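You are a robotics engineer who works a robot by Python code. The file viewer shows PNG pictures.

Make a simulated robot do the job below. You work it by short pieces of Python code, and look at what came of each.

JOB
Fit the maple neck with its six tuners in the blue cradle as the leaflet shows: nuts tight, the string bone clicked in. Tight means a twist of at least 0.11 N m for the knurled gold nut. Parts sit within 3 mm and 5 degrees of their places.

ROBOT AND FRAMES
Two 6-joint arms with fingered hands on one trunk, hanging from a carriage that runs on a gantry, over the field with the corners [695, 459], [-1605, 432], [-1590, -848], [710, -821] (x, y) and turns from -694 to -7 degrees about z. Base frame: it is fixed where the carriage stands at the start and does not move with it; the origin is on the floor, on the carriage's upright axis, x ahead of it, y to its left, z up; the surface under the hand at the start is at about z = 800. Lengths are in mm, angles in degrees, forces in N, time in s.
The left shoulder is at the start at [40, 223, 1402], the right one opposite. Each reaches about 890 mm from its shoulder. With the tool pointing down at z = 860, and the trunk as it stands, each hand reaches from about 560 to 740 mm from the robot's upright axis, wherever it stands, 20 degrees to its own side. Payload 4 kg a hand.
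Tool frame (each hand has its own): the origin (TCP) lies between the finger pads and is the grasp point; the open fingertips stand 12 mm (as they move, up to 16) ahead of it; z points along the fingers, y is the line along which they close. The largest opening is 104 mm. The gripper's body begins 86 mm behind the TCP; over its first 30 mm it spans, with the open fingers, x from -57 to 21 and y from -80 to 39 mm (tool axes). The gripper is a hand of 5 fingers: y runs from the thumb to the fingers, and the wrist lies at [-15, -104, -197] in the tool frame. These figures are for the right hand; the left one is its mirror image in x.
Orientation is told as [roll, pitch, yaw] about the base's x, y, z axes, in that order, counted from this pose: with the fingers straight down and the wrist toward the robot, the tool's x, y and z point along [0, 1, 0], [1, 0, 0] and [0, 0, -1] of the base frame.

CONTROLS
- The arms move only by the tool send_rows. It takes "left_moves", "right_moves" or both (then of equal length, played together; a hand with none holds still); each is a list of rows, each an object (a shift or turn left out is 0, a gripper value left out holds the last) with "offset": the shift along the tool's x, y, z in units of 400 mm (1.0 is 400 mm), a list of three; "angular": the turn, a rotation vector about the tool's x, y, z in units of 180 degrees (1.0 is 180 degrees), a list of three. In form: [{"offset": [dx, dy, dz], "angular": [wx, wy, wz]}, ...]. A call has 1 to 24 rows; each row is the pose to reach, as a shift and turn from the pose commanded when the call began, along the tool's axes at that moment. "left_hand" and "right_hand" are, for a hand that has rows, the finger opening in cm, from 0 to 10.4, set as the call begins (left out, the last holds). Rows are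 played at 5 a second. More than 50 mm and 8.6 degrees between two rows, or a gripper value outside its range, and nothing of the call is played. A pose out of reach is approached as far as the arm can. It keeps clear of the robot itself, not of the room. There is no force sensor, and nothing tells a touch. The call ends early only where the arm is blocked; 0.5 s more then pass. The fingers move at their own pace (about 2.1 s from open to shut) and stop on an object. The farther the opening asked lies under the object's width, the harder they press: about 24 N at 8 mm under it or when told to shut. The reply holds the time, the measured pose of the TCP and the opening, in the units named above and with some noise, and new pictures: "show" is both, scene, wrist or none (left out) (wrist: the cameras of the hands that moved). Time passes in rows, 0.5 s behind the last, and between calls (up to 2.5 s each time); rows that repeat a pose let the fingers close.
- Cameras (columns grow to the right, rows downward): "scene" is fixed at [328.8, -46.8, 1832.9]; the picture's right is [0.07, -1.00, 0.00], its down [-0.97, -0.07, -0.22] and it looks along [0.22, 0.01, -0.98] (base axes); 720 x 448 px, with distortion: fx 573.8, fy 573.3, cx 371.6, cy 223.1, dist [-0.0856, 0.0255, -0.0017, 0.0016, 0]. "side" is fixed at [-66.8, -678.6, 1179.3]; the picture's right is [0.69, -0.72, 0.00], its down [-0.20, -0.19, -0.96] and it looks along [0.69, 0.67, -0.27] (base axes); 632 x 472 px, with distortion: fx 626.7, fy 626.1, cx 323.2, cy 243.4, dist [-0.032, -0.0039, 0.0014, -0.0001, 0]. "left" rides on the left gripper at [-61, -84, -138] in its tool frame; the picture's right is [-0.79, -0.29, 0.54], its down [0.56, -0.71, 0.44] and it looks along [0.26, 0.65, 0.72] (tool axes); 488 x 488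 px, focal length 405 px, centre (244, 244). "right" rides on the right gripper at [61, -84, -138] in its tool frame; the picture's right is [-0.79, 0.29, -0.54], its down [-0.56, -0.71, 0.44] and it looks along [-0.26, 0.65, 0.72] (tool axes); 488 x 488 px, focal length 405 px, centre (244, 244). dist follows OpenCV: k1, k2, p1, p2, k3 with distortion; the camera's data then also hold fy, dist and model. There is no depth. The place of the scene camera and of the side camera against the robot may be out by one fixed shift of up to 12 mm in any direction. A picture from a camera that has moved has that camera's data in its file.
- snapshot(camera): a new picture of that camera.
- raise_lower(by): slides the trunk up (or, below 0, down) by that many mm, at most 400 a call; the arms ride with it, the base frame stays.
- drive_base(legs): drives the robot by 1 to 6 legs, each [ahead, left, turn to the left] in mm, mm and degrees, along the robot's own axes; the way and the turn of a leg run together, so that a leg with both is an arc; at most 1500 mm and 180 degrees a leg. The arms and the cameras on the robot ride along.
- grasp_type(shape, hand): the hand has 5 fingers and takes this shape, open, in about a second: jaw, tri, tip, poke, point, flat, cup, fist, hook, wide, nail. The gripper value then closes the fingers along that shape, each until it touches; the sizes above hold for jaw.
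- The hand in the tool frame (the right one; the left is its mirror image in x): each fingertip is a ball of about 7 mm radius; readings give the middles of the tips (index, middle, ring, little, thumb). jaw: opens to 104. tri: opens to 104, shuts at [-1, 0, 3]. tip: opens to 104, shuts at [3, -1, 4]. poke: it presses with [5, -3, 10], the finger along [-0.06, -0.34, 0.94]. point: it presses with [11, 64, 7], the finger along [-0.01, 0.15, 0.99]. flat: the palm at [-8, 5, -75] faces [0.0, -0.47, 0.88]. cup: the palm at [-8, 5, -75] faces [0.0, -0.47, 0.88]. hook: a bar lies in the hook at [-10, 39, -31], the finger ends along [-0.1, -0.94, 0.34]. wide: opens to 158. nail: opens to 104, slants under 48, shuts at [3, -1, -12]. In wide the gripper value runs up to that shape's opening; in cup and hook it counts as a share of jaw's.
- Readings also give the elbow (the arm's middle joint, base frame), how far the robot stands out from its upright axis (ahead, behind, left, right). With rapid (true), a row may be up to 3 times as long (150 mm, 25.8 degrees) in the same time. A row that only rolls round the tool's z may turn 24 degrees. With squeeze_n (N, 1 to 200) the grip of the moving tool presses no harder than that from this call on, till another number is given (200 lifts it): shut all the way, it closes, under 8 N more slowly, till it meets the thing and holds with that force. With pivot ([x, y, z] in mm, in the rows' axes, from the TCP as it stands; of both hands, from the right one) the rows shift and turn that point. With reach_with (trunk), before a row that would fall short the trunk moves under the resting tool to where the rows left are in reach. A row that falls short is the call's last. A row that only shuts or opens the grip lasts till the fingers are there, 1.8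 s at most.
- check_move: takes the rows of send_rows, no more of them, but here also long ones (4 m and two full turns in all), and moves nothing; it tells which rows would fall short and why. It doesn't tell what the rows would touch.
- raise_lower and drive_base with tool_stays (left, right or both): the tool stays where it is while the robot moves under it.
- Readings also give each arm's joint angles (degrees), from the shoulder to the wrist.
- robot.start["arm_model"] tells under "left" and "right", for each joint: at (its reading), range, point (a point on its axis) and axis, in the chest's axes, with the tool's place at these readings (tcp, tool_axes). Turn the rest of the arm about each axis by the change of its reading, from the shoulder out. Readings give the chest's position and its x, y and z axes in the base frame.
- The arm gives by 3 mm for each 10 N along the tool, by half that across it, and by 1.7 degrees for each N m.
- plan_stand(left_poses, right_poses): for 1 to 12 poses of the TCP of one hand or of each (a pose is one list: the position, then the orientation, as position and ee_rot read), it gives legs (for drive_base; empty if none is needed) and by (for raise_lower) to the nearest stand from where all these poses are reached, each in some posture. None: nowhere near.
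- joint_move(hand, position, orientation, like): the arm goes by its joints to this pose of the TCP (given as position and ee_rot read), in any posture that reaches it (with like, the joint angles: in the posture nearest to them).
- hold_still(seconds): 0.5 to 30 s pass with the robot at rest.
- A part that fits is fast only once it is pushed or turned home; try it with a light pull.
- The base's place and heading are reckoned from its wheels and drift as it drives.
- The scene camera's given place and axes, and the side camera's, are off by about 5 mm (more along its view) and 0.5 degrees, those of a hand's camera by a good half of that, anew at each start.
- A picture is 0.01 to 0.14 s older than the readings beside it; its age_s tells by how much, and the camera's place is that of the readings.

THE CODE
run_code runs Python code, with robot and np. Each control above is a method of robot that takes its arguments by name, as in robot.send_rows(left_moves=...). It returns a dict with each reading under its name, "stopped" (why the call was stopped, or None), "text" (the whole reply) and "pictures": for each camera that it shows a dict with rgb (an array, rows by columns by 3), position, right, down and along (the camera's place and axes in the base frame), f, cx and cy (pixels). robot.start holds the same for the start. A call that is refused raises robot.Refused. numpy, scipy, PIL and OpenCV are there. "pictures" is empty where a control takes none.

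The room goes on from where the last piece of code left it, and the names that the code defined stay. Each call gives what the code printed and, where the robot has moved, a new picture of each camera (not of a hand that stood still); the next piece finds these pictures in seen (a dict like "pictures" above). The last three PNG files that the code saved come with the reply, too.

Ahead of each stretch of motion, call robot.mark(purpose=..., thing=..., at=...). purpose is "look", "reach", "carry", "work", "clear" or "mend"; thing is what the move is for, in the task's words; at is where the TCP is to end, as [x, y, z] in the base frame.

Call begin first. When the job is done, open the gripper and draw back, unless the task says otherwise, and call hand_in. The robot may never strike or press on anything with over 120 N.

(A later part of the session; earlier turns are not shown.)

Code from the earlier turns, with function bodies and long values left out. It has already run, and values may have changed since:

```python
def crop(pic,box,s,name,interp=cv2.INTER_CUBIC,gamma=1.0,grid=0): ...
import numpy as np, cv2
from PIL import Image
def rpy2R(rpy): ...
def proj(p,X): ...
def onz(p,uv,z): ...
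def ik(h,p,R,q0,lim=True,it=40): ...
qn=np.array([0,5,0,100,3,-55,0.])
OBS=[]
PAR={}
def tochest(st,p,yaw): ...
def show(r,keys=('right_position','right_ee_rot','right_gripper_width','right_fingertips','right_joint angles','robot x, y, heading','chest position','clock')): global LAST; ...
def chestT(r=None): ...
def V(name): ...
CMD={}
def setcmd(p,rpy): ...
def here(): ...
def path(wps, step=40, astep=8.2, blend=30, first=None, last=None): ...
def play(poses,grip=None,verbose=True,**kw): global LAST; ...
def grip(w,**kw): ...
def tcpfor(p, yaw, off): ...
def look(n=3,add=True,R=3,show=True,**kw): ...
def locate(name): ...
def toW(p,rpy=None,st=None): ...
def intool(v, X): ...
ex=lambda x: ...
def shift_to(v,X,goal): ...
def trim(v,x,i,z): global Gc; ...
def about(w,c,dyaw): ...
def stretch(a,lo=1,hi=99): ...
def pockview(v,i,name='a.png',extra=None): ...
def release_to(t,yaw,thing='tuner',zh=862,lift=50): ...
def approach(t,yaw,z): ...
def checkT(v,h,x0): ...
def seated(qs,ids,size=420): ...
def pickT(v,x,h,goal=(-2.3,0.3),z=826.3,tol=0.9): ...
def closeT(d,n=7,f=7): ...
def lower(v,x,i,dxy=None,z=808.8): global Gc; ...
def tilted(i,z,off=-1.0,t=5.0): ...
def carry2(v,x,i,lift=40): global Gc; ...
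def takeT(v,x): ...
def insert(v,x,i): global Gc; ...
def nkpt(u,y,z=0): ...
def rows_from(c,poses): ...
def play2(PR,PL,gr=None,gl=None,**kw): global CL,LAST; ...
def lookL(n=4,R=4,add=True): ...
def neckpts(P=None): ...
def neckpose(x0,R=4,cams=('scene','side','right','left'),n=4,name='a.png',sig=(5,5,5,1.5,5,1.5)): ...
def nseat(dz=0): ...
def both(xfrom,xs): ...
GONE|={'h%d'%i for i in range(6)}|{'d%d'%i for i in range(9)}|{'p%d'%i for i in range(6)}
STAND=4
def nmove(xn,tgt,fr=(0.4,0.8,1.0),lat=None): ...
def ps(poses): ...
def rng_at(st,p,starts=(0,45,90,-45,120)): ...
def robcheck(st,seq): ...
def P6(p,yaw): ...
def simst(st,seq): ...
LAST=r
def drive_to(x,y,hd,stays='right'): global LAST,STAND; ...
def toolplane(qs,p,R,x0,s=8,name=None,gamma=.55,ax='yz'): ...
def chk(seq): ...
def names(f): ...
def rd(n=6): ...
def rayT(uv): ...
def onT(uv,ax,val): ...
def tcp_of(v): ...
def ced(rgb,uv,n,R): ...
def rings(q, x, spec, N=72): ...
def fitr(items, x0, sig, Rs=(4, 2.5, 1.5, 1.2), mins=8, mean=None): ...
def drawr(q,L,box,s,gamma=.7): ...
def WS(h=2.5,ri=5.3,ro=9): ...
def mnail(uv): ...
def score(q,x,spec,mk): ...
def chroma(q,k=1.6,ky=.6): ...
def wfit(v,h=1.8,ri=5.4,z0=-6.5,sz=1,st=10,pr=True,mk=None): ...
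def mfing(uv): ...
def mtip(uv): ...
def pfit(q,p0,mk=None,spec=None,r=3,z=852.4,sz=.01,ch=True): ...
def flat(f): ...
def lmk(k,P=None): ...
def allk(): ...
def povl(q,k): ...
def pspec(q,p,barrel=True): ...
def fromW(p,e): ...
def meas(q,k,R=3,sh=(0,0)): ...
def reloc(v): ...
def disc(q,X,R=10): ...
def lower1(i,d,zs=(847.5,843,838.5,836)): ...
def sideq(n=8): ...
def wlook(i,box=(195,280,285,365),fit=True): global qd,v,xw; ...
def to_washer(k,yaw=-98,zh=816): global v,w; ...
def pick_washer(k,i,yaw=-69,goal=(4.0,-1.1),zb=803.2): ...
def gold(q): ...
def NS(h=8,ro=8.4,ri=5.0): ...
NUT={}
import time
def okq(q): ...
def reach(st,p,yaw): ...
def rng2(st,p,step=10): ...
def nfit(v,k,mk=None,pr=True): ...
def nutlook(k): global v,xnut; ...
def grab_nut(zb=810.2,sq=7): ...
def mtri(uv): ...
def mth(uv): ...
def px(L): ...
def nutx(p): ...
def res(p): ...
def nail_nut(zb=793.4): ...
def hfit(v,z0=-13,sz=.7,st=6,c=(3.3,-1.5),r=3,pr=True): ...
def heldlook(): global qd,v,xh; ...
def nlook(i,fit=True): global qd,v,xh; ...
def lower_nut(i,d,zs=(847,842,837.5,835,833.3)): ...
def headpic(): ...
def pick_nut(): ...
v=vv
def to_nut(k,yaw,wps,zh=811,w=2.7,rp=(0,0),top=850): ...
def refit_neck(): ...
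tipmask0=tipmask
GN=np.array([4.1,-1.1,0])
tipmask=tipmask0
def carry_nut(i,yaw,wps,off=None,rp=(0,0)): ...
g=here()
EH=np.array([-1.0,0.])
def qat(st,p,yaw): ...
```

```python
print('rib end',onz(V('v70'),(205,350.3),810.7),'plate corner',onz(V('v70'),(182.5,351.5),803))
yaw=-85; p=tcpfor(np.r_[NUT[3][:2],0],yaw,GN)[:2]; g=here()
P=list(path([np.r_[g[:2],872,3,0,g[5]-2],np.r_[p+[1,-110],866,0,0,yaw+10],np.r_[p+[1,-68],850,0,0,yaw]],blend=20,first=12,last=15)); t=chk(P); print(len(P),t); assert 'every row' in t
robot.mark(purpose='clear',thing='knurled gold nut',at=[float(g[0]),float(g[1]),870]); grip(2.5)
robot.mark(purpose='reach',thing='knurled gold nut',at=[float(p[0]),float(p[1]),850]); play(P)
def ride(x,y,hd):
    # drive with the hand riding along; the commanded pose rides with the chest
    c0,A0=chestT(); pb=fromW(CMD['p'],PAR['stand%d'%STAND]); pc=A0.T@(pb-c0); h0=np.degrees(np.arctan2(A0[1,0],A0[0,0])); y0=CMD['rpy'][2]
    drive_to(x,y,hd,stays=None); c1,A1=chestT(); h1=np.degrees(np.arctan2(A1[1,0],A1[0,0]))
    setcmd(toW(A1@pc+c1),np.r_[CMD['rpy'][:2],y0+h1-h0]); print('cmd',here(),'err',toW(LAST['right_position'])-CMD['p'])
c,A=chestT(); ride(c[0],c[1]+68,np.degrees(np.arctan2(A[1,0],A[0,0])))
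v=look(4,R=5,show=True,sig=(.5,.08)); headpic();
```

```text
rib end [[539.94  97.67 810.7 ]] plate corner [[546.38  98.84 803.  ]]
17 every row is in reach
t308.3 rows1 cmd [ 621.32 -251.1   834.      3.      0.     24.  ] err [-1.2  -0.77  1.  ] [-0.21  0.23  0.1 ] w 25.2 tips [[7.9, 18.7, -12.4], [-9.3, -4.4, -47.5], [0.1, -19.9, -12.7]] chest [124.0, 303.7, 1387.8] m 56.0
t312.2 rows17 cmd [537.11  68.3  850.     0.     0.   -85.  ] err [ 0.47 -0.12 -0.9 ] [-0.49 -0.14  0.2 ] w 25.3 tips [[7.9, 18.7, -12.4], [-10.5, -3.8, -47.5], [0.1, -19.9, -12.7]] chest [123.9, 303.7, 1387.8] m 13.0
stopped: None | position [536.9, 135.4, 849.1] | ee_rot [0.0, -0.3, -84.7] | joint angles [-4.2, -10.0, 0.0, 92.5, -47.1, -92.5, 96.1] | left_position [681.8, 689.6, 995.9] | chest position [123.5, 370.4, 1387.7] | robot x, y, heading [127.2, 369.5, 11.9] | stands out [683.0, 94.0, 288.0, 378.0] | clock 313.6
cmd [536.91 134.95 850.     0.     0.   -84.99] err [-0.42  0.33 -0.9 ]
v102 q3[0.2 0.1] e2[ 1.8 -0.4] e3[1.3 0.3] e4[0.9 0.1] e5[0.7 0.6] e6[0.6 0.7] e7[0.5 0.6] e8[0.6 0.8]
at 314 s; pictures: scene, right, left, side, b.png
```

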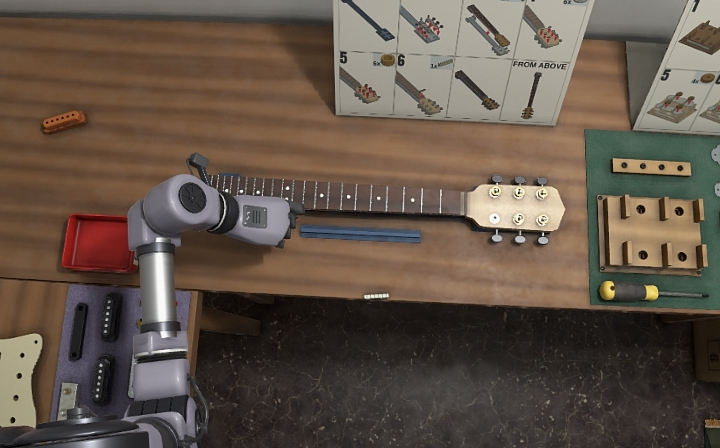

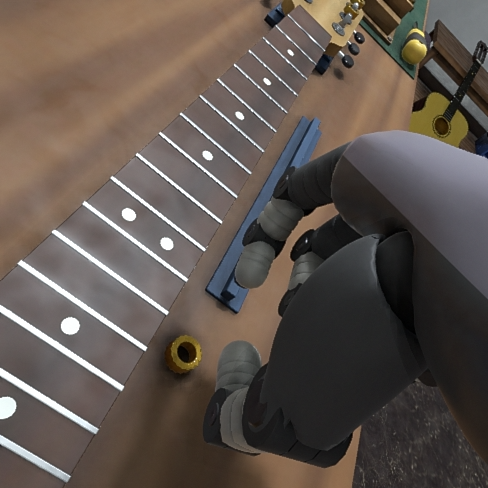

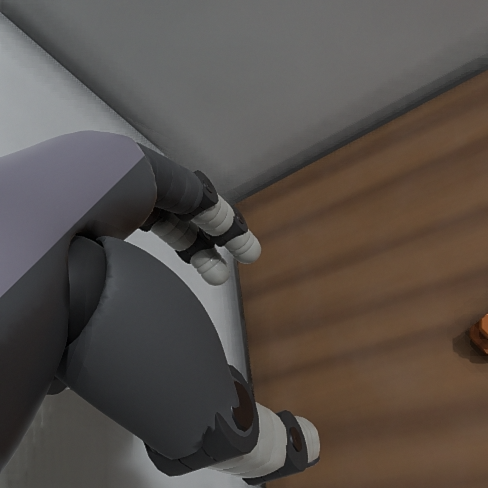

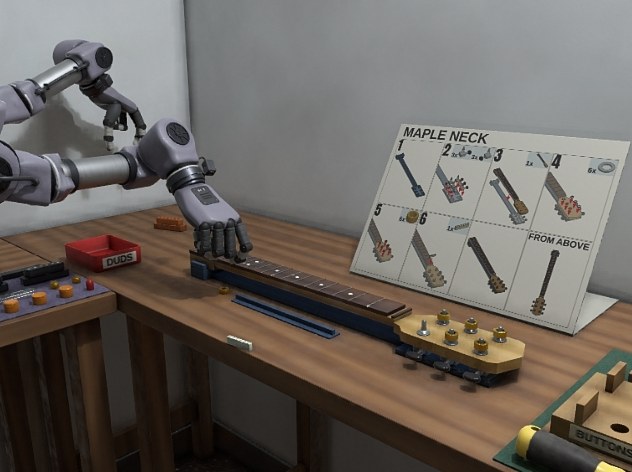

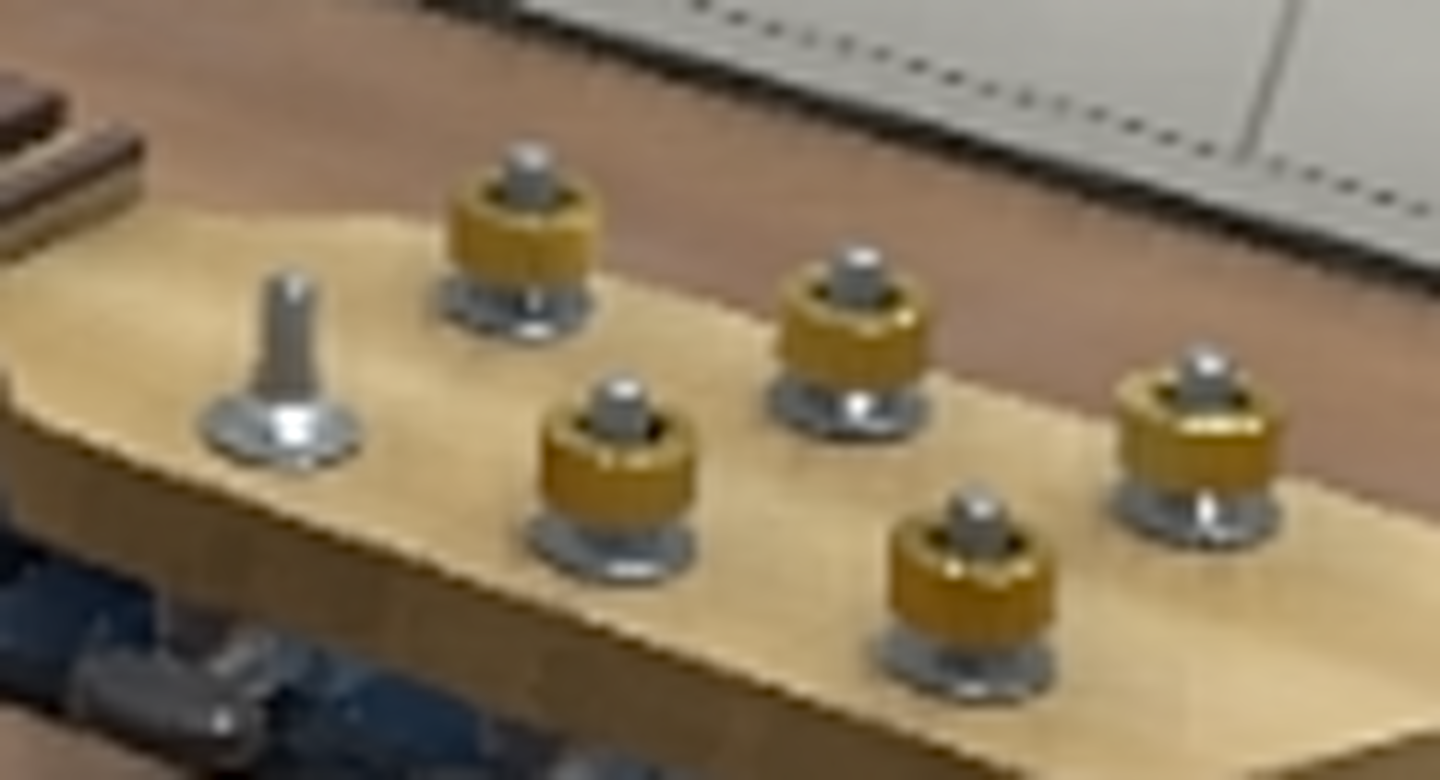

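```python
locate(v); xnut=nfit(v,3,tipmask(v)); g=here()+shift_to(v,xnut[:3],GN[:2]+[-.8,0])
P=[np.r_[g[:2],z,g[3:]] for z in (840,826,814,807)]; t=chk(P); print(t); assert 'every row' in t
robot.mark(purpose='reach',thing='knurled gold nut',at=[float(g[0]),float(g[1]),807]); play(P); nutlook(3)
```

```text
nut [540.59 137.46 808.  ] [0.08 0.08] (30, 0.17) in tool [ 2.45 -1.34 40.84]
in tool [ 2.45 -1.34 40.84] shift [-0.87  0.16  0.  ]
every row is in reach
t314.9 rows4 cmd [536.04 135.11 807.     0.     0.   -84.99] err [-0.75  1.87 -1.  ] [-0.3  -0.03  0.29] w 25.3 tips [[7.9, 18.7, -12.4], [-10.5, -3.8, -47.5], [0.1, -19.9, -12.7]] chest [121.7, 372.5, 1387.8] m 13.2
v103 ['e1', 'e2', 'e3', 'e4', 'e5', 'e6', 'e7'] res 0.08 [ 1.27  1.36 -0.11  0.07 -0.06  0.02]
nut [540.09 137.61 808.  ] [0.07 0.07] (42, 0.29) in tool [ 2.71  0.26 -2.64]
tcp-cmd [ 1.33  2.49 -1.64]
at 315 s; pictures: scene, right, side, a.png
```

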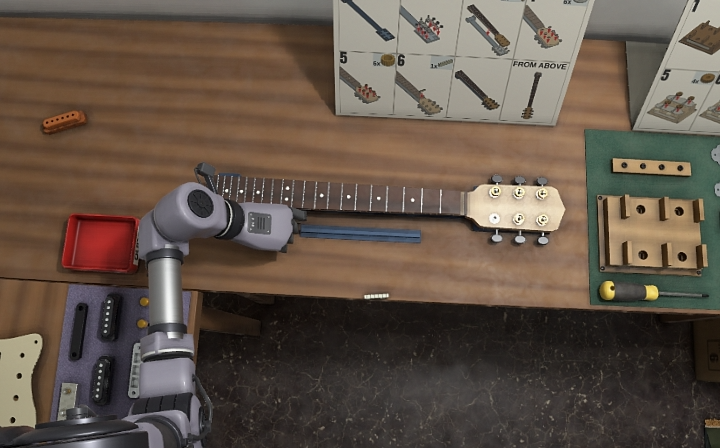

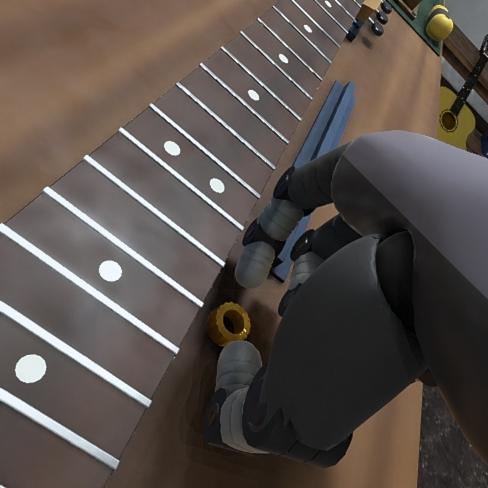

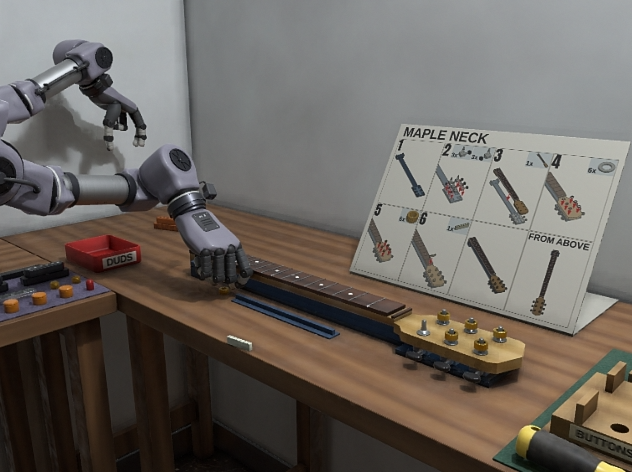

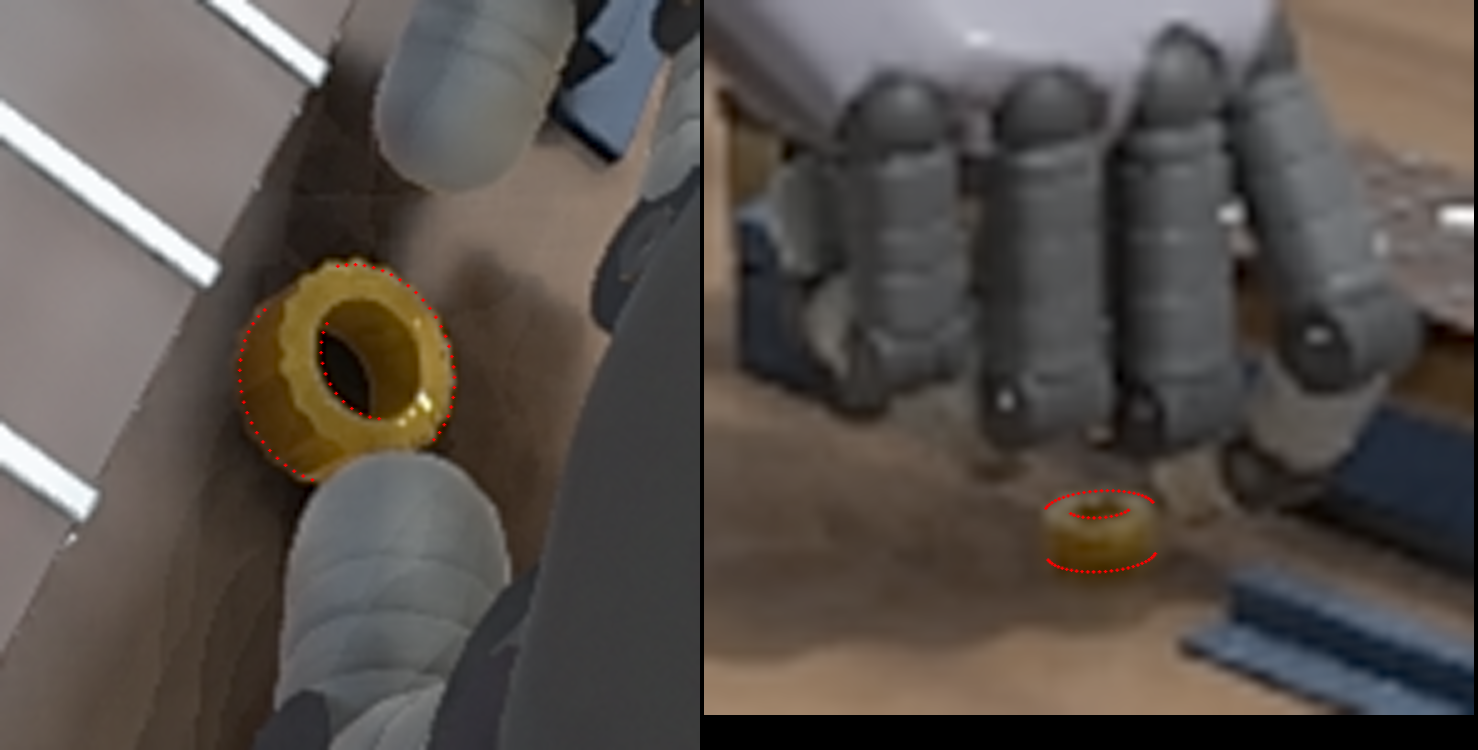

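```python
g=here(); g[:2]+=[-1.2,-.8]
robot.mark(purpose='reach',thing='knurled gold nut',at=[float(g[0]),float(g[1]),795])
play([np.r_[g[:2],z,g[3:]] for z in (801,796.5,794.3)]); grip(0,squeeze_n=5)
robot.mark(purpose='carry',thing='knurled gold nut',at=[float(g[0]),float(g[1]),812])
play([np.r_[g[:2],z,g[3:]] for z in (798,804,812)]); heldlook()
T=np.array(LAST['right_fingertips']); dd=np.linalg.norm(T[0]-T[4]); print(dd)
if 25.5<dd<30 and np.abs(xh[3:5]).max()<6:
    EH=np.array([-.5,1.0]); PAR['q3'][:]+=[-.3,.2]
    carry_nut(3,-60,[np.r_[g[:2]-[1,3],846,g[3:]],np.r_[538,60,866,0,0,-80]])
```

```text
t315.8 rows3 cmd [534.84 134.31 794.3    0.     0.   -84.99] err [-0.05  1.07  0.6 ] [-0.4  -0.04  0.29] w 25.9 tips [[7.9, 18.7, -12.4], [-10.5, -3.8, -47.5], [0.3, -19.5, -13.9]] chest [121.8, 372.4, 1387.9] m 14.6
t316.5 rows1 cmd [534.84 134.31 794.3    0.     0.   -84.99] err [0.45 1.37 0.9 ] [-0.4  -0.04  0.29] w 16.0 tips [[7.0, 12.3, -12.4], [-10.5, -3.8, -47.5], [1.0, -16.0, -12.3]] chest [121.9, 372.3, 1387.8] m 14.7
t317.6 rows3 cmd [534.84 134.31 812.     0.     0.   -84.99] err [-0.15 -0.23 -1.5 ] [-0.2  -0.02  0.39] w 10.8 tips [[6.4, 11.0, -12.0], [-9.4, -4.7, -55.2], [0.4, -15.6, -13.1]] chest [121.7, 372.4, 1387.8] m 14.3
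v104 ['e1', 'e2', 'e3', 'e4', 'e5', 'e6', 'e7'] res 0.11 [ 0.85  0.01  0.34  0.12 -0.03  0.16]
nut [539.1  136.78 822.52  -0.33  -0.54] [0.19 0.33 0.49 0.66 0.77] (57, 0.28) in tool [  3.52  -0.83 -12.54]
27.290474528670256
16 every row is in reach
t321.3 rows16 cmd [ 569.1  -253.81  851.      0.      0.    -60.  ] err [1.72 0.73 0.8 ] [-0.4  -0.11  0.3 ] w 10.8 tips [[6.4, 11.0, -12.0], [-9.9, -3.0, -57.4], [0.4, -15.6, -13.1]] chest [121.8, 372.3, 1387.8] m 14.2
v105 ['q0', 'q1'] res 0.43 [ 0.34  0.44  0.28 -0.07 -0.02  0.21] tcp-cmd [2.13 2.19 1.18]
nut [ 573.65 -248.68  864.66   -2.68   -0.19] [0.07 0.38 0.49 0.55 0.9 ] (51, 0.18) in tool [  3.56  -1.2  -12.49]
hand only: post-nut [ -2.42  -1.65 -12.35]
both: post-nut [ -2.51  -1.75 -12.53] [-2.57  1.22] (70, 0.2)
at 321 s; pictures: scene, right, side, a.png
```

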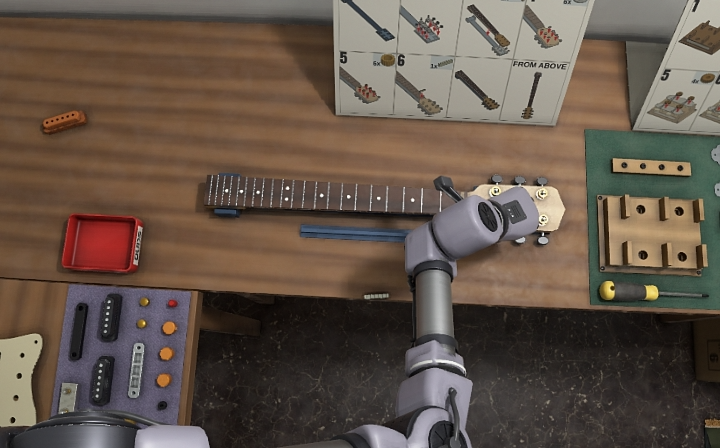

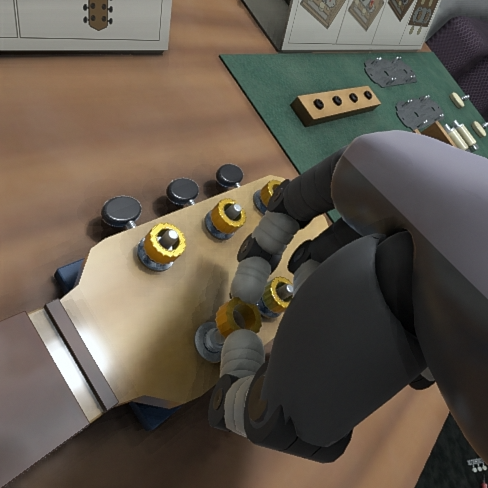

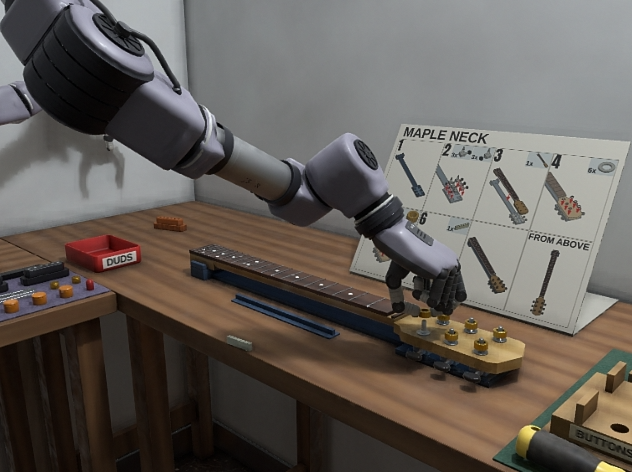

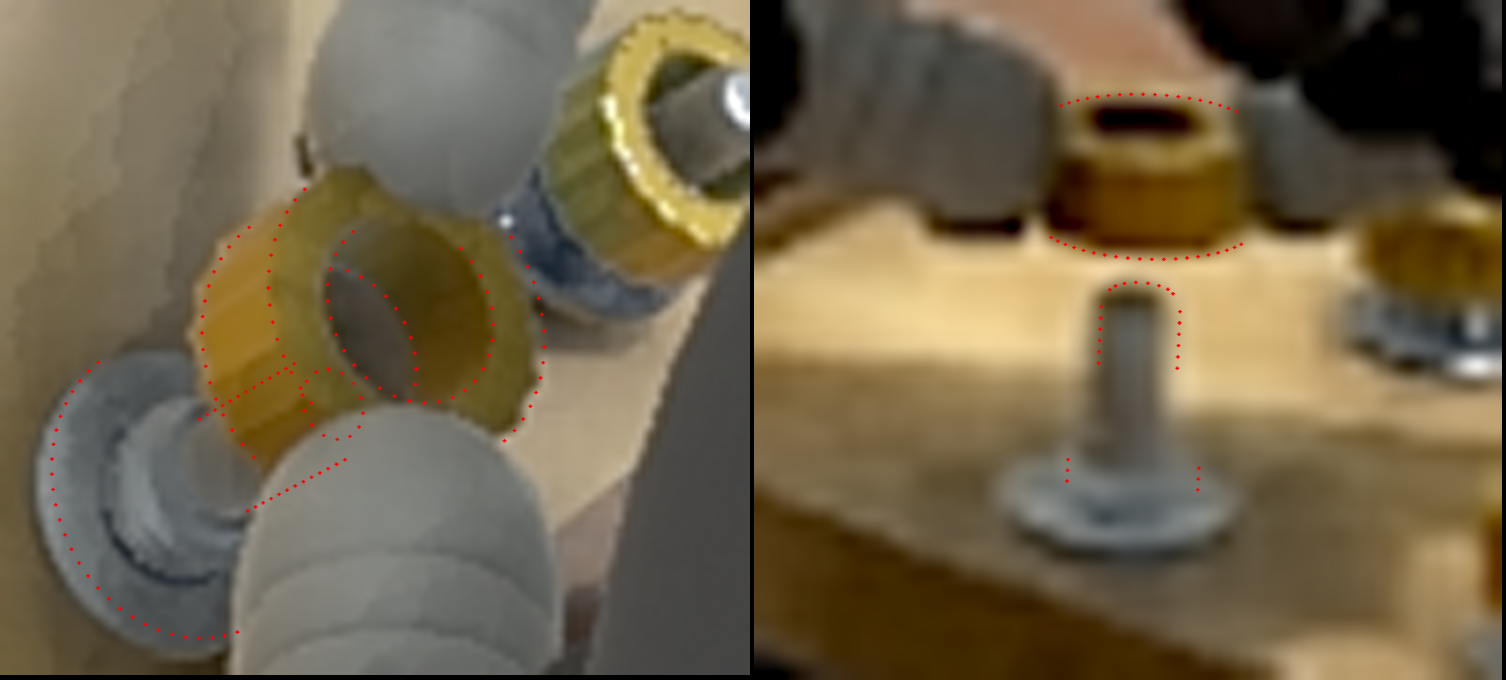

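```python
lower_nut(3,[-2.3,-.8],(850.5,848,842,837.5,835,834))
```

```text
t322.9 rows6 cmd [ 566.8  -254.61  834.      0.      0.    -60.  ] err [1.82 0.93 2.  ] [-0.4  -0.11  0.3 ] w 10.7 tips [[6.4, 11.0, -12.0], [-9.9, -3.0, -57.4], [0.4, -15.6, -13.1]] chest [121.7, 372.4, 1387.8] m 45.9
v106 ['q0', 'q1'] res 0.2 [-0.48  0.61 -0.01 -0.04  0.02  0.1 ] tcp-cmd [1.99 1.51 1.15]
nut [ 571.25 -249.63  848.05    0.43   -4.4 ] [0.1  0.42 0.55 0.71 0.94] (31, 0.29) in tool [  3.84  -1.63 -12.93]
hand only: post-nut [-0.02 -0.7   4.26]
both: post-nut [ 0.14 -1.01  3.97] [ 0.56 -5.3 ] (58, 0.16)
at 323 s; pictures: scene, right, side, a.png
```

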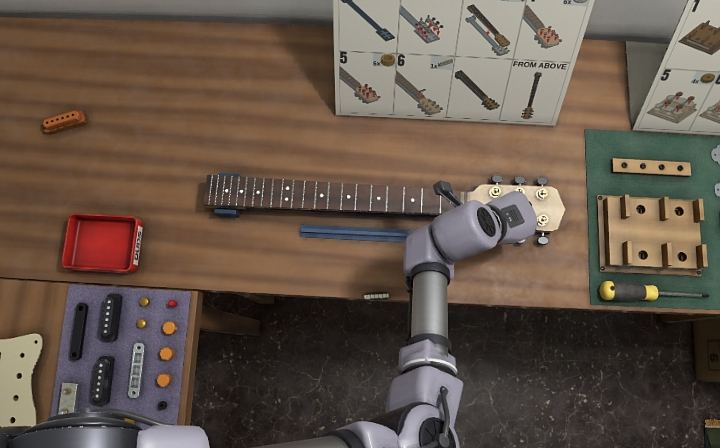

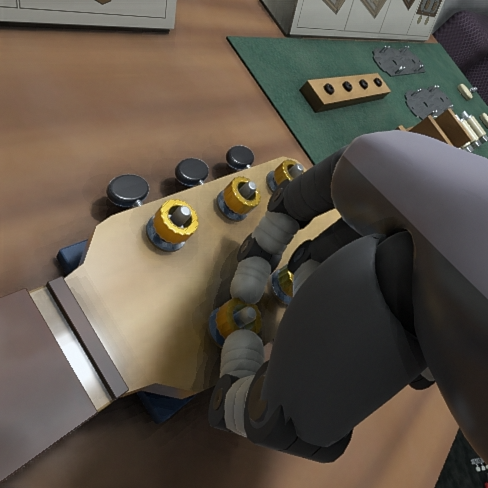

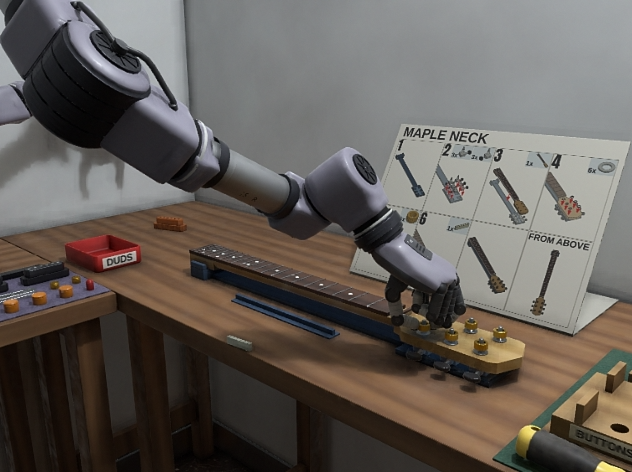

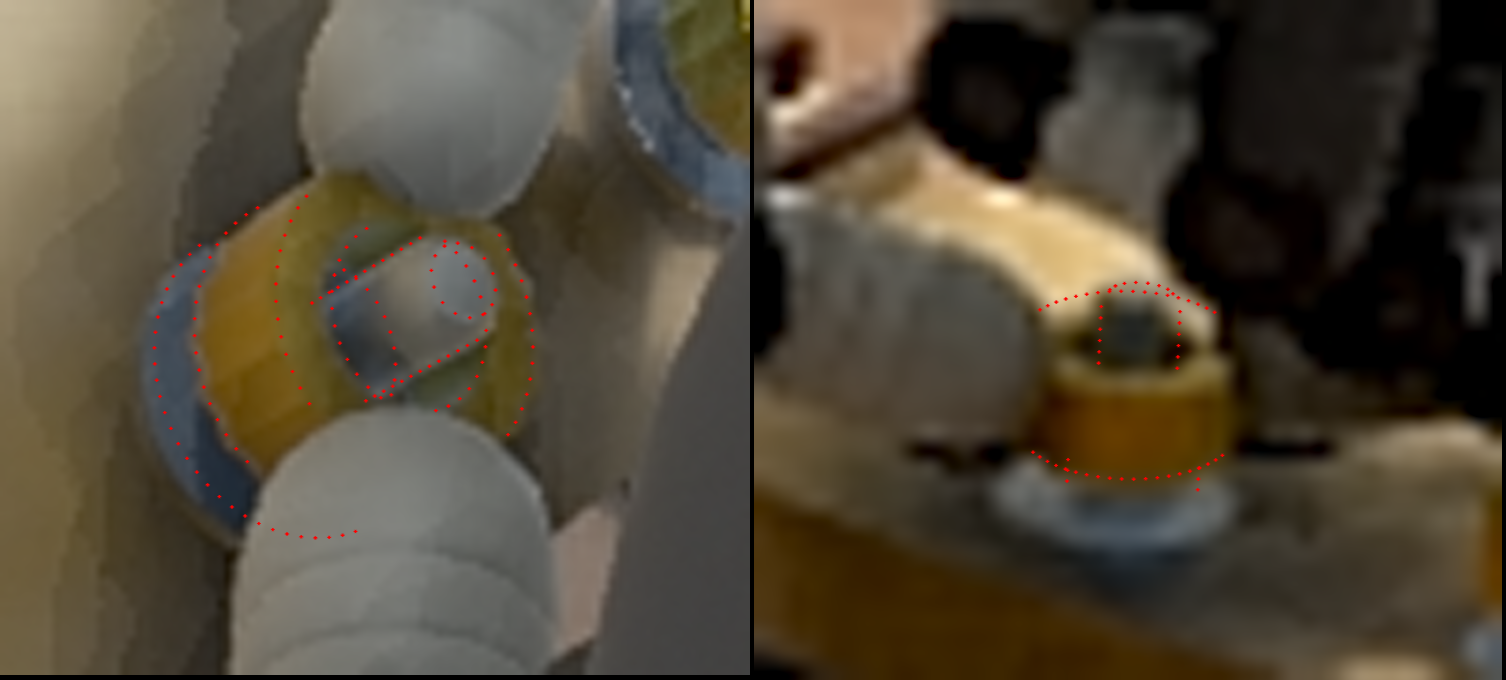

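```python
def rng3(st,p,maxrate=2.2):
    pc,_=tochest(st,p,0); y0=-40-st[2]
    q,ok=ik('right',pc,rpy2R([0,0,y0]),qn,it=30)
    if not(ok and okq(q)): return (0,0,0)
    out=[]; mr=0
    for sg in (-1,1):
        qq=q.copy(); y=y0
        while abs(y-y0)<260:
            q2,ok=ik('right',pc,rpy2R([0,0,y+sg*10]),qq,it=12)
            r=np.abs(q2-qq).max()/10
            if not(ok and okq(q2) and q2[3]>35) or r>maxrate: break
            qq=q2; y+=sg*10; mr=max(mr,r)
        out.append(int(y+st[2]))
    return (out[0],out[1],round(mr,1))
t0=time.time(); RES=[]
for z in (1388,):
  for hd in (0,12):
    for x in (100,140,180):
      for y in (40,100,160,220):
        st=(x,y,hd,z); r=[rng3(st,np.r_[lmk('q%d'%i)[:2],846]) for i in (0,2,3,5)]
        RES.append((min(b-a for a,b,_ in r),st,r,reach(st,[425,-49,797],7),reach(st,[425,-49,810],97),reach(st,[596,-192,845],90),reach(st,[596,-192,845],-90)))
for r in sorted(RES,key=lambda r:-r[0])[:14]: print(r)
print(time.time()-t0)
```

```text
(240, (180, 100, 0, 1388), [(-130, 110, np.float64(1.1)), (-150, 130, np.float64(1.4)), (-130, 110, np.float64(1.2)), (-130, 110, np.float64(1.4))], np.False_, np.True_, np.True_, np.False_)
(240, (180, 160, 0, 1388), [(-140, 120, np.float64(1.3)), (-160, 90, np.float64(1.5)), (-130, 110, np.float64(1.4)), (-140, 120, np.float64(1.7))], np.False_, np.True_, np.True_, np.True_)
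(240, (100, 40, 12, 1388), [(-130, 130, np.float64(1.2)), (-160, 120, np.float64(1.5)), (-120, 120, np.float64(1.2)), (-120, 130, np.float64(1.6))], np.False_, np.True_, np.True_, np.True_)
(240, (100, 100, 12, 1388), [(-140, 140, np.float64(1.4)), (-150, 90, np.float64(1.7)), (-120, 130, np.float64(1.5)), (-130, 140, np.float64(1.9))], np.False_, np.True_, np.True_, np.True_)
(240, (140, 40, 12, 1388), [(-120, 120, np.float64(1.2)), (-120, 130, np.float64(1.6)), (-110, 130, np.float64(1.3)), (-120, 130, np.float64(1.7))], np.False_, np.True_, np.True_, np.True_)
(240, (140, 100, 12, 1388), [(-120, 130, np.float64(1.5)), (-140, 140, np.float64(1.9)), (-110, 130, np.float64(1.6)), (-120, 130, np.float64(2.2))], np.False_, np.True_, np.True_, np.True_)
(240, (180, 40, 12, 1388), [(-110, 130, np.float64(1.3)), (-120, 130, np.float64(1.7)), (-110, 130, np.float64(1.3)), (-110, 130, np.float64(1.9))], np.False_, np.True_, np.True_, np.False_)
(230, (140, 100, 0, 1388), [(-160, 130, np.float64(1.2)), (-140, 90, np.float64(1.3)), (-130, 110, np.float64(1.1)), (-140, 120, np.float64(1.4))], np.False_, np.True_, np.True_, np.False_)
(200, (140, 160, 0, 1388), [(-150, 100, np.float64(1.3)), (-130, 70, np.float64(1.5)), (-140, 120, np.float64(1.3)), (-160, 90, np.float64(1.6))], np.False_, np.True_, np.True_, np.True_)
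(200, (180, 220, 0, 1388), [(-170, 100, np.float64(1.5)), (-140, 60, np.float64(1.7)), (-140, 120, np.float64(1.6)), (-170, 80, np.float64(1.9))], np.True_, np.True_, np.True_, np.True_)
(190, (100, 100, 0, 1388), [(-120, 100, np.float64(1.2)), (-120, 70, np.float64(1.4)), (-150, 140, np.float64(1.2)), (-150, 100, np.float64(1.3))], np.False_, np.True_, np.True_, np.True_)
(180, (100, 40, 0, 1388), [(-120, 110, np.float64(1.2)), (-120, 90, np.float64(1.2)), (-60, 120, np.float64(1.2)), (-160, 130, np.float64(1.2))], np.False_, np.False_, np.True_, np.False_)
(180, (100, 160, 12, 1388), [(-150, 100, np.float64(1.6)), (-130, 70, np.float64(1.9)), (-130, 130, np.float64(1.8)), (-170, 10, np.float64(2.0))], np.True_, np.True_, np.True_, np.True_)
(160, (100, 160, 0, 1388), [(-120, 80, np.float64(1.3)), (-110, 50, np.float64(1.5)), (-150, 110, np.float64(1.3)), (-130, 70, np.float64(1.5))], np.False_, np.True_, np.True_, np.True_)
6.931544303894043
at 323 s; pictures: none, as the robot has not moved
```

```python
g=here(); robot.mark(purpose='clear',thing='knurled gold nut',at=[float(g[0]),float(g[1]),875]); grip(2.7)
play([np.r_[g[:2],z,g[3:]] for z in (843,858,875)])
robot.mark(purpose='reach',thing='knurled gold nut',at=[float(g[0]),float(g[1]),875])
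r=robot.grasp_type(shape='tri',hand='right'); show(r,('right_position','right_gripper_width','clock'))
r=drive_to(170,160,0,stays='right'); setcmd(toW(LAST['right_position']),np.array(LAST['right_ee_rot'])+[0,0,PAR['stand%d'%STAND][2]]); print(here())
v=look(4,R=5,show=True,sig=(.6,.1)); crop(V(v),(0,100,400,488),3,'a.png',gamma=.8); headpic();
```

```text
t324.4 rows1 cmd [ 566.8  -254.61  834.      0.      0.    -60.  ] err [1.82 0.93 2.  ] [-0.4  -0.11  0.3 ] w 27.4 tips [[8.2, 20.3, -11.7], [-9.9, -3.4, -48.1], [-0.1, -22.1, -13.0]] chest [121.7, 372.4, 1387.8] m 48.8
t325.5 rows3 cmd [ 566.8  -254.61  875.      0.      0.    -60.  ] err [0.52 1.04 0.8 ] [-0.57 -0.21  0.3 ] w 27.4 tips [[8.2, 20.3, -11.7], [-9.8, -3.5, -47.2], [-0.1, -20.7, -12.8]] chest [121.7, 372.4, 1387.8] m 41.3
stopped: None | position [568.4, -253.4, 875.5] | gripper_width 95.9 | clock 326.4
stopped: None | position [570.7, -255.3, 876.7] | ee_rot [0.0, -0.5, -59.9] | joint angles [-8.0, 9.8, 0.0, 101.9, -23.9, -76.6, 64.9] | left_position [783.1, 351.2, 997.6] | chest position [172.3, 157.6, 1386.8] | robot x, y, heading [172.3, 154.7, -0.1] | stands out [683.0, 94.0, 289.0, 487.0] | clock 331.5
[ 569.61 -255.48  876.7     0.     -0.5   -60.  ]
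v107 q0[ 0.7 -1.5] q1[0.3 0.3] q2[-1.   0.3] q4[0.3 0.9]
at 335 s; pictures: scene, right, left, side, a.png, b.png
```

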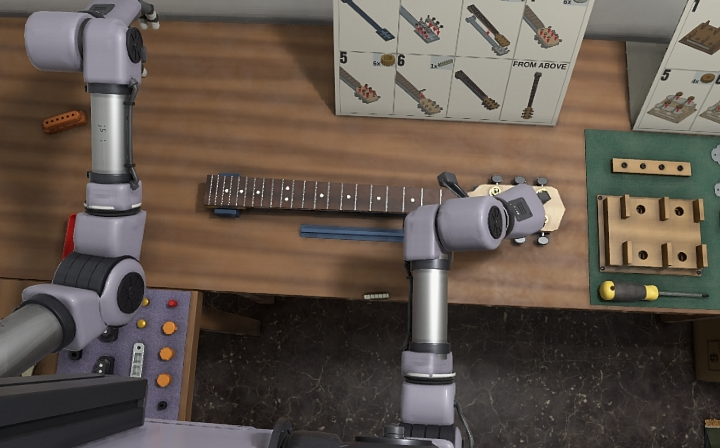

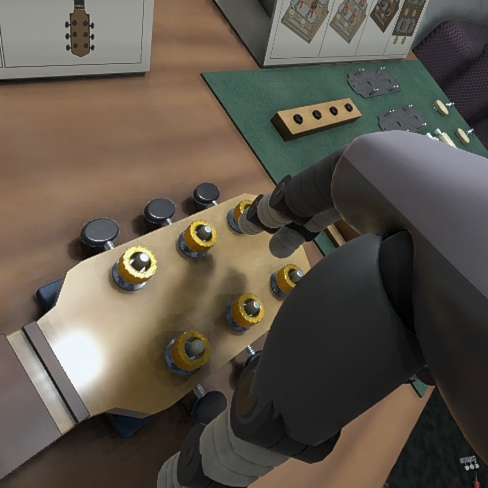

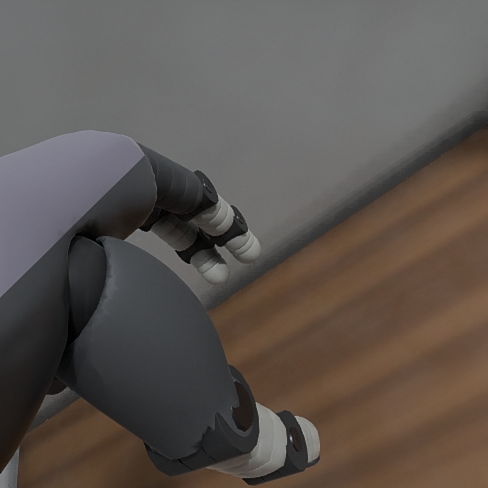

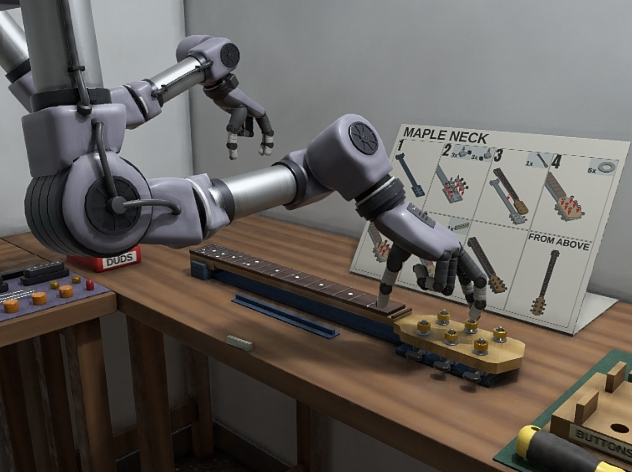

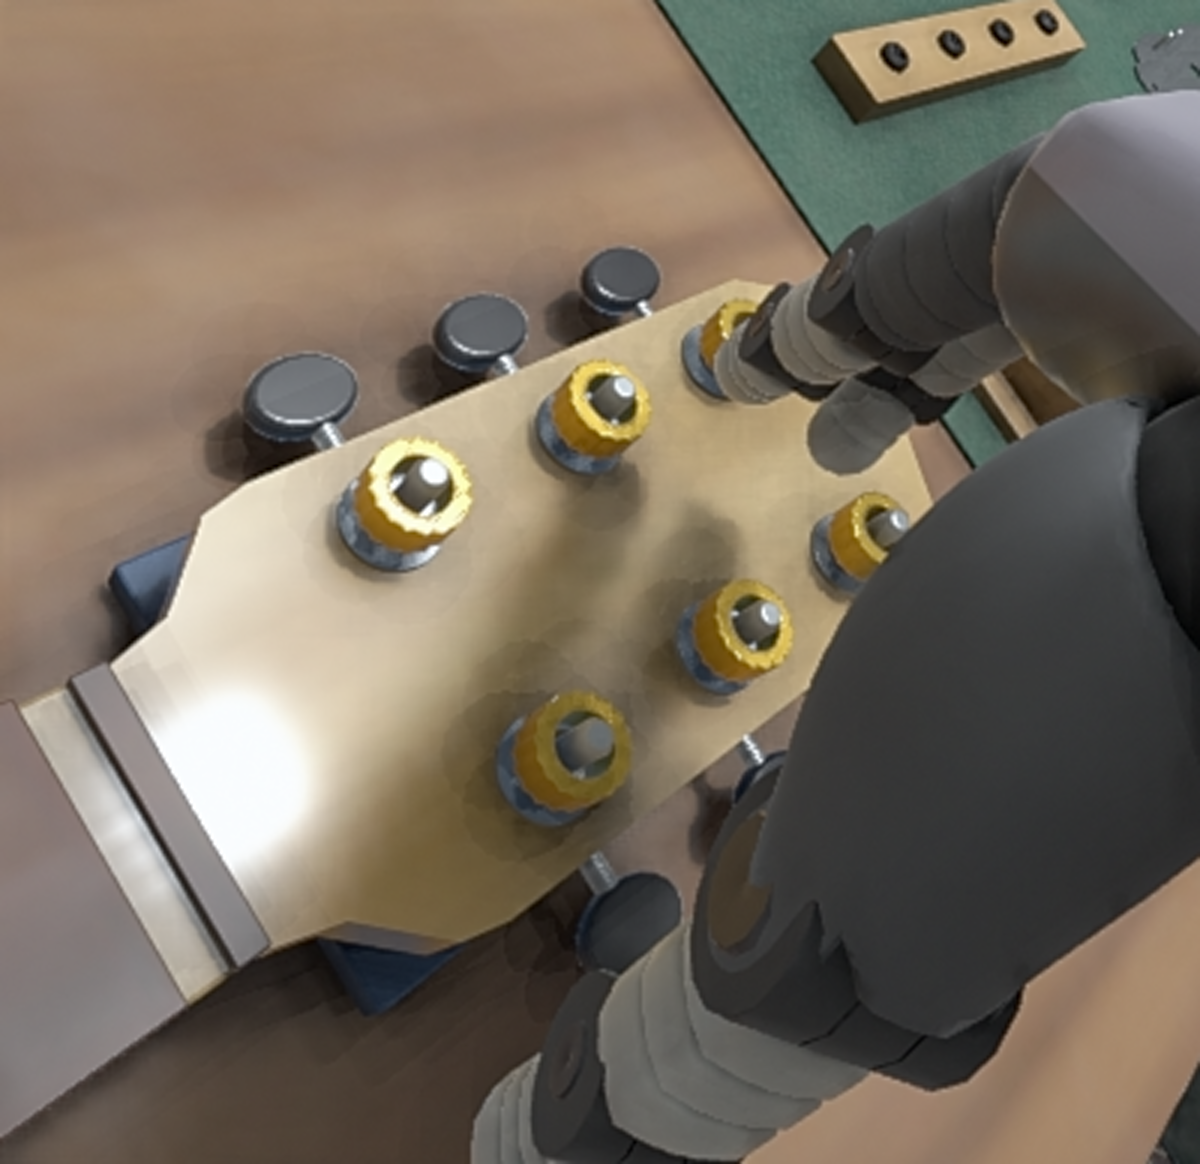

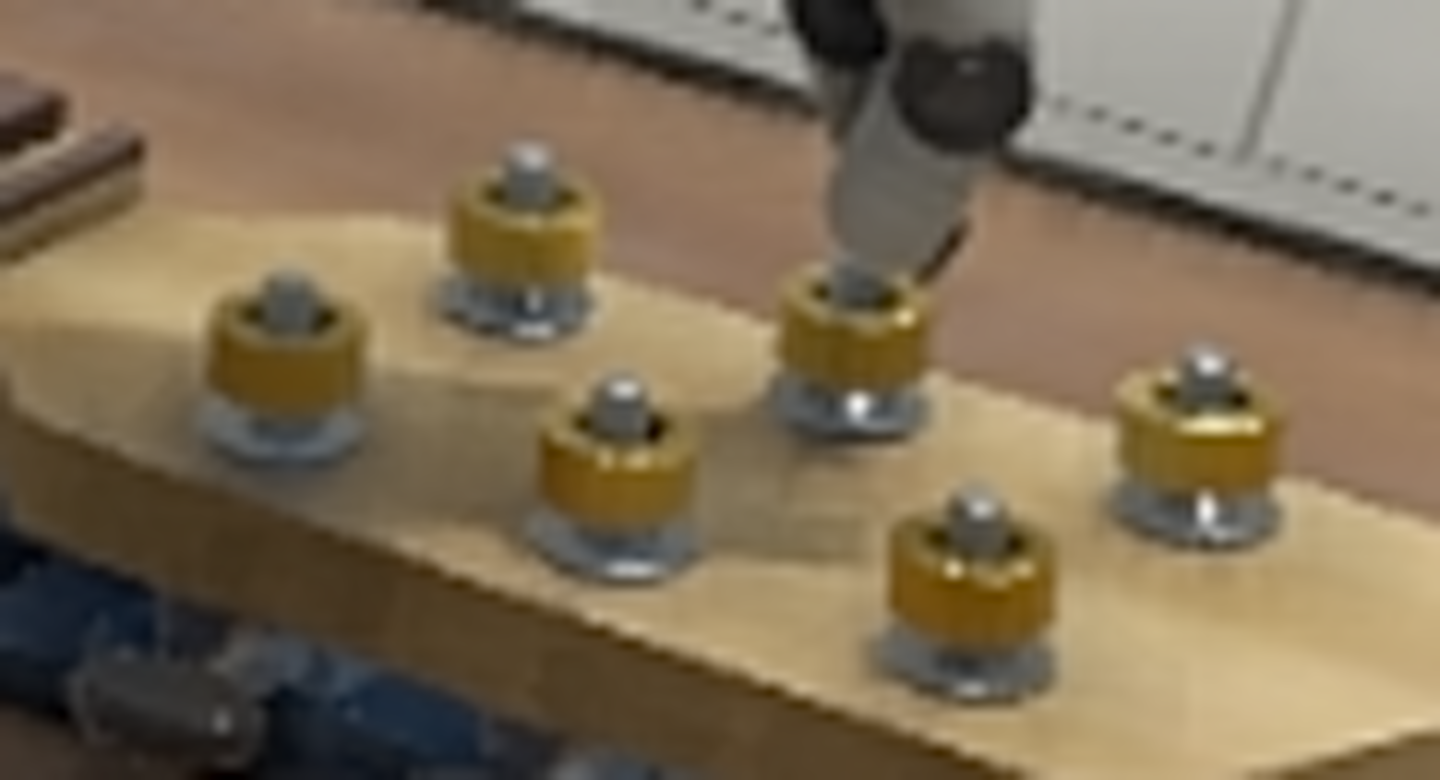

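```python
GONE.add('q2') if False else None
OBS[:]=[o for o in OBS if not(o[0]==v and o[1]=='q2')]; locate(v); print(PAR['n_'+v],tcp_of(v)[0]-CMD['p'])
SN=[(8.45,-.3,'far',60),(8.45,-7.7,'near',65),('side',8.5,-1,-7)]
def sidenut(qd,i,p=None,z0=None,free=.4):
    # the nut on post i in the side camera: returns lateral offset and height of its top
    X=lmk('q%d'%i) if p is None else p; qg=gold(qd); C=[]
    lat=np.cross([0,0,1],X-qd['position']); lat/=np.linalg.norm(lat)
    for z in np.arange(842.5,849.5,.4):
        for l in (-1,-.5,0,.5,1):
            x=np.r_[X[:2]+l*lat[:2],z,0,0,0]; C.append((score(qg,x,SN,None),x))
    x,sd,e=fitr([(qg,SN,None)],max(C,key=lambda c:c[0])[1],[free,free,2,.01,.01,1],Rs=(2,2,2),mins=8)
    return x
qd=sideq(10); q=V(v); NA=[(8.45,-7.7,'near',80),(8.45,-.2,'all'),(5.05,0,'near',70)]; Z0={}
for i in range(6):
    xs=sidenut(qd,i); Z0[i]=xs[2]; s='%d side %s'%(i,np.round(xs[:3]-np.r_[lmk('q%d'%i)[:2],0],2))
    if i in (0,1,3,4):
        x,sd,e=fitr([(gold(q),NA,None),(gold(qd),SN,None)],xs,[2,2,2,.01,.01,1],Rs=(3,2,1.5)); s+=' both %s %s'%(np.round(x[:3],2),e); 
        u=disc(q,lmk('q%d'%i),6); s+=' post %s'%(None if u is None else np.round(onz(q,u[0],852.3).ravel(),2))
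    print(s)
def headz(L=range(6),name='b.png'):
    qd=sideq(10); xs={i:sidenut(qd,i) for i in L}; print('nut tops',{i:round(float(x[2]),1) for i,x in xs.items()})
    u=proj(qd,[596,-291,838])[0].astype(int); Image.fromarray(drawr(qd,[(x,SN,None) for x in xs.values()],(u[0]-60,u[1]-35,u[0]+60,u[1]+30),12,gamma=.8)).save(name); return xs
headz();
```

```text
[-0.19  0.38 -0.34 -0.12  0.09  0.26] [ 0.4   0.59 -0.9 ]
0 side [ -0.31   0.5  845.88] both [ 618.56 -247.56  846.24] (36, 0.31) post [ 619.37 -249.55  852.3 ]
1 side [ -0.14   0.23 845.38] both [ 619.96 -292.18  845.96] (63, 0.36) post [ 619.78 -291.67  852.3 ]
2 side [ -0.3    0.59 846.15]
3 side [ -0.68   1.03 847.1 ] both [ 571.07 -250.12  847.52] (82, 0.25) post None
4 side [ -0.51   0.91 847.26] both [ 571.46 -292.21  847.77] (86, 0.21) post [ 571.76 -292.13  852.3 ]
5 side [ -0.23   0.5  846.8 ]
nut tops {0: 846.5, 1: 845.4, 2: 846.1, 3: 847.3, 4: 847.3, 5: 846.9}
at 341 s; pictures: b.png
```

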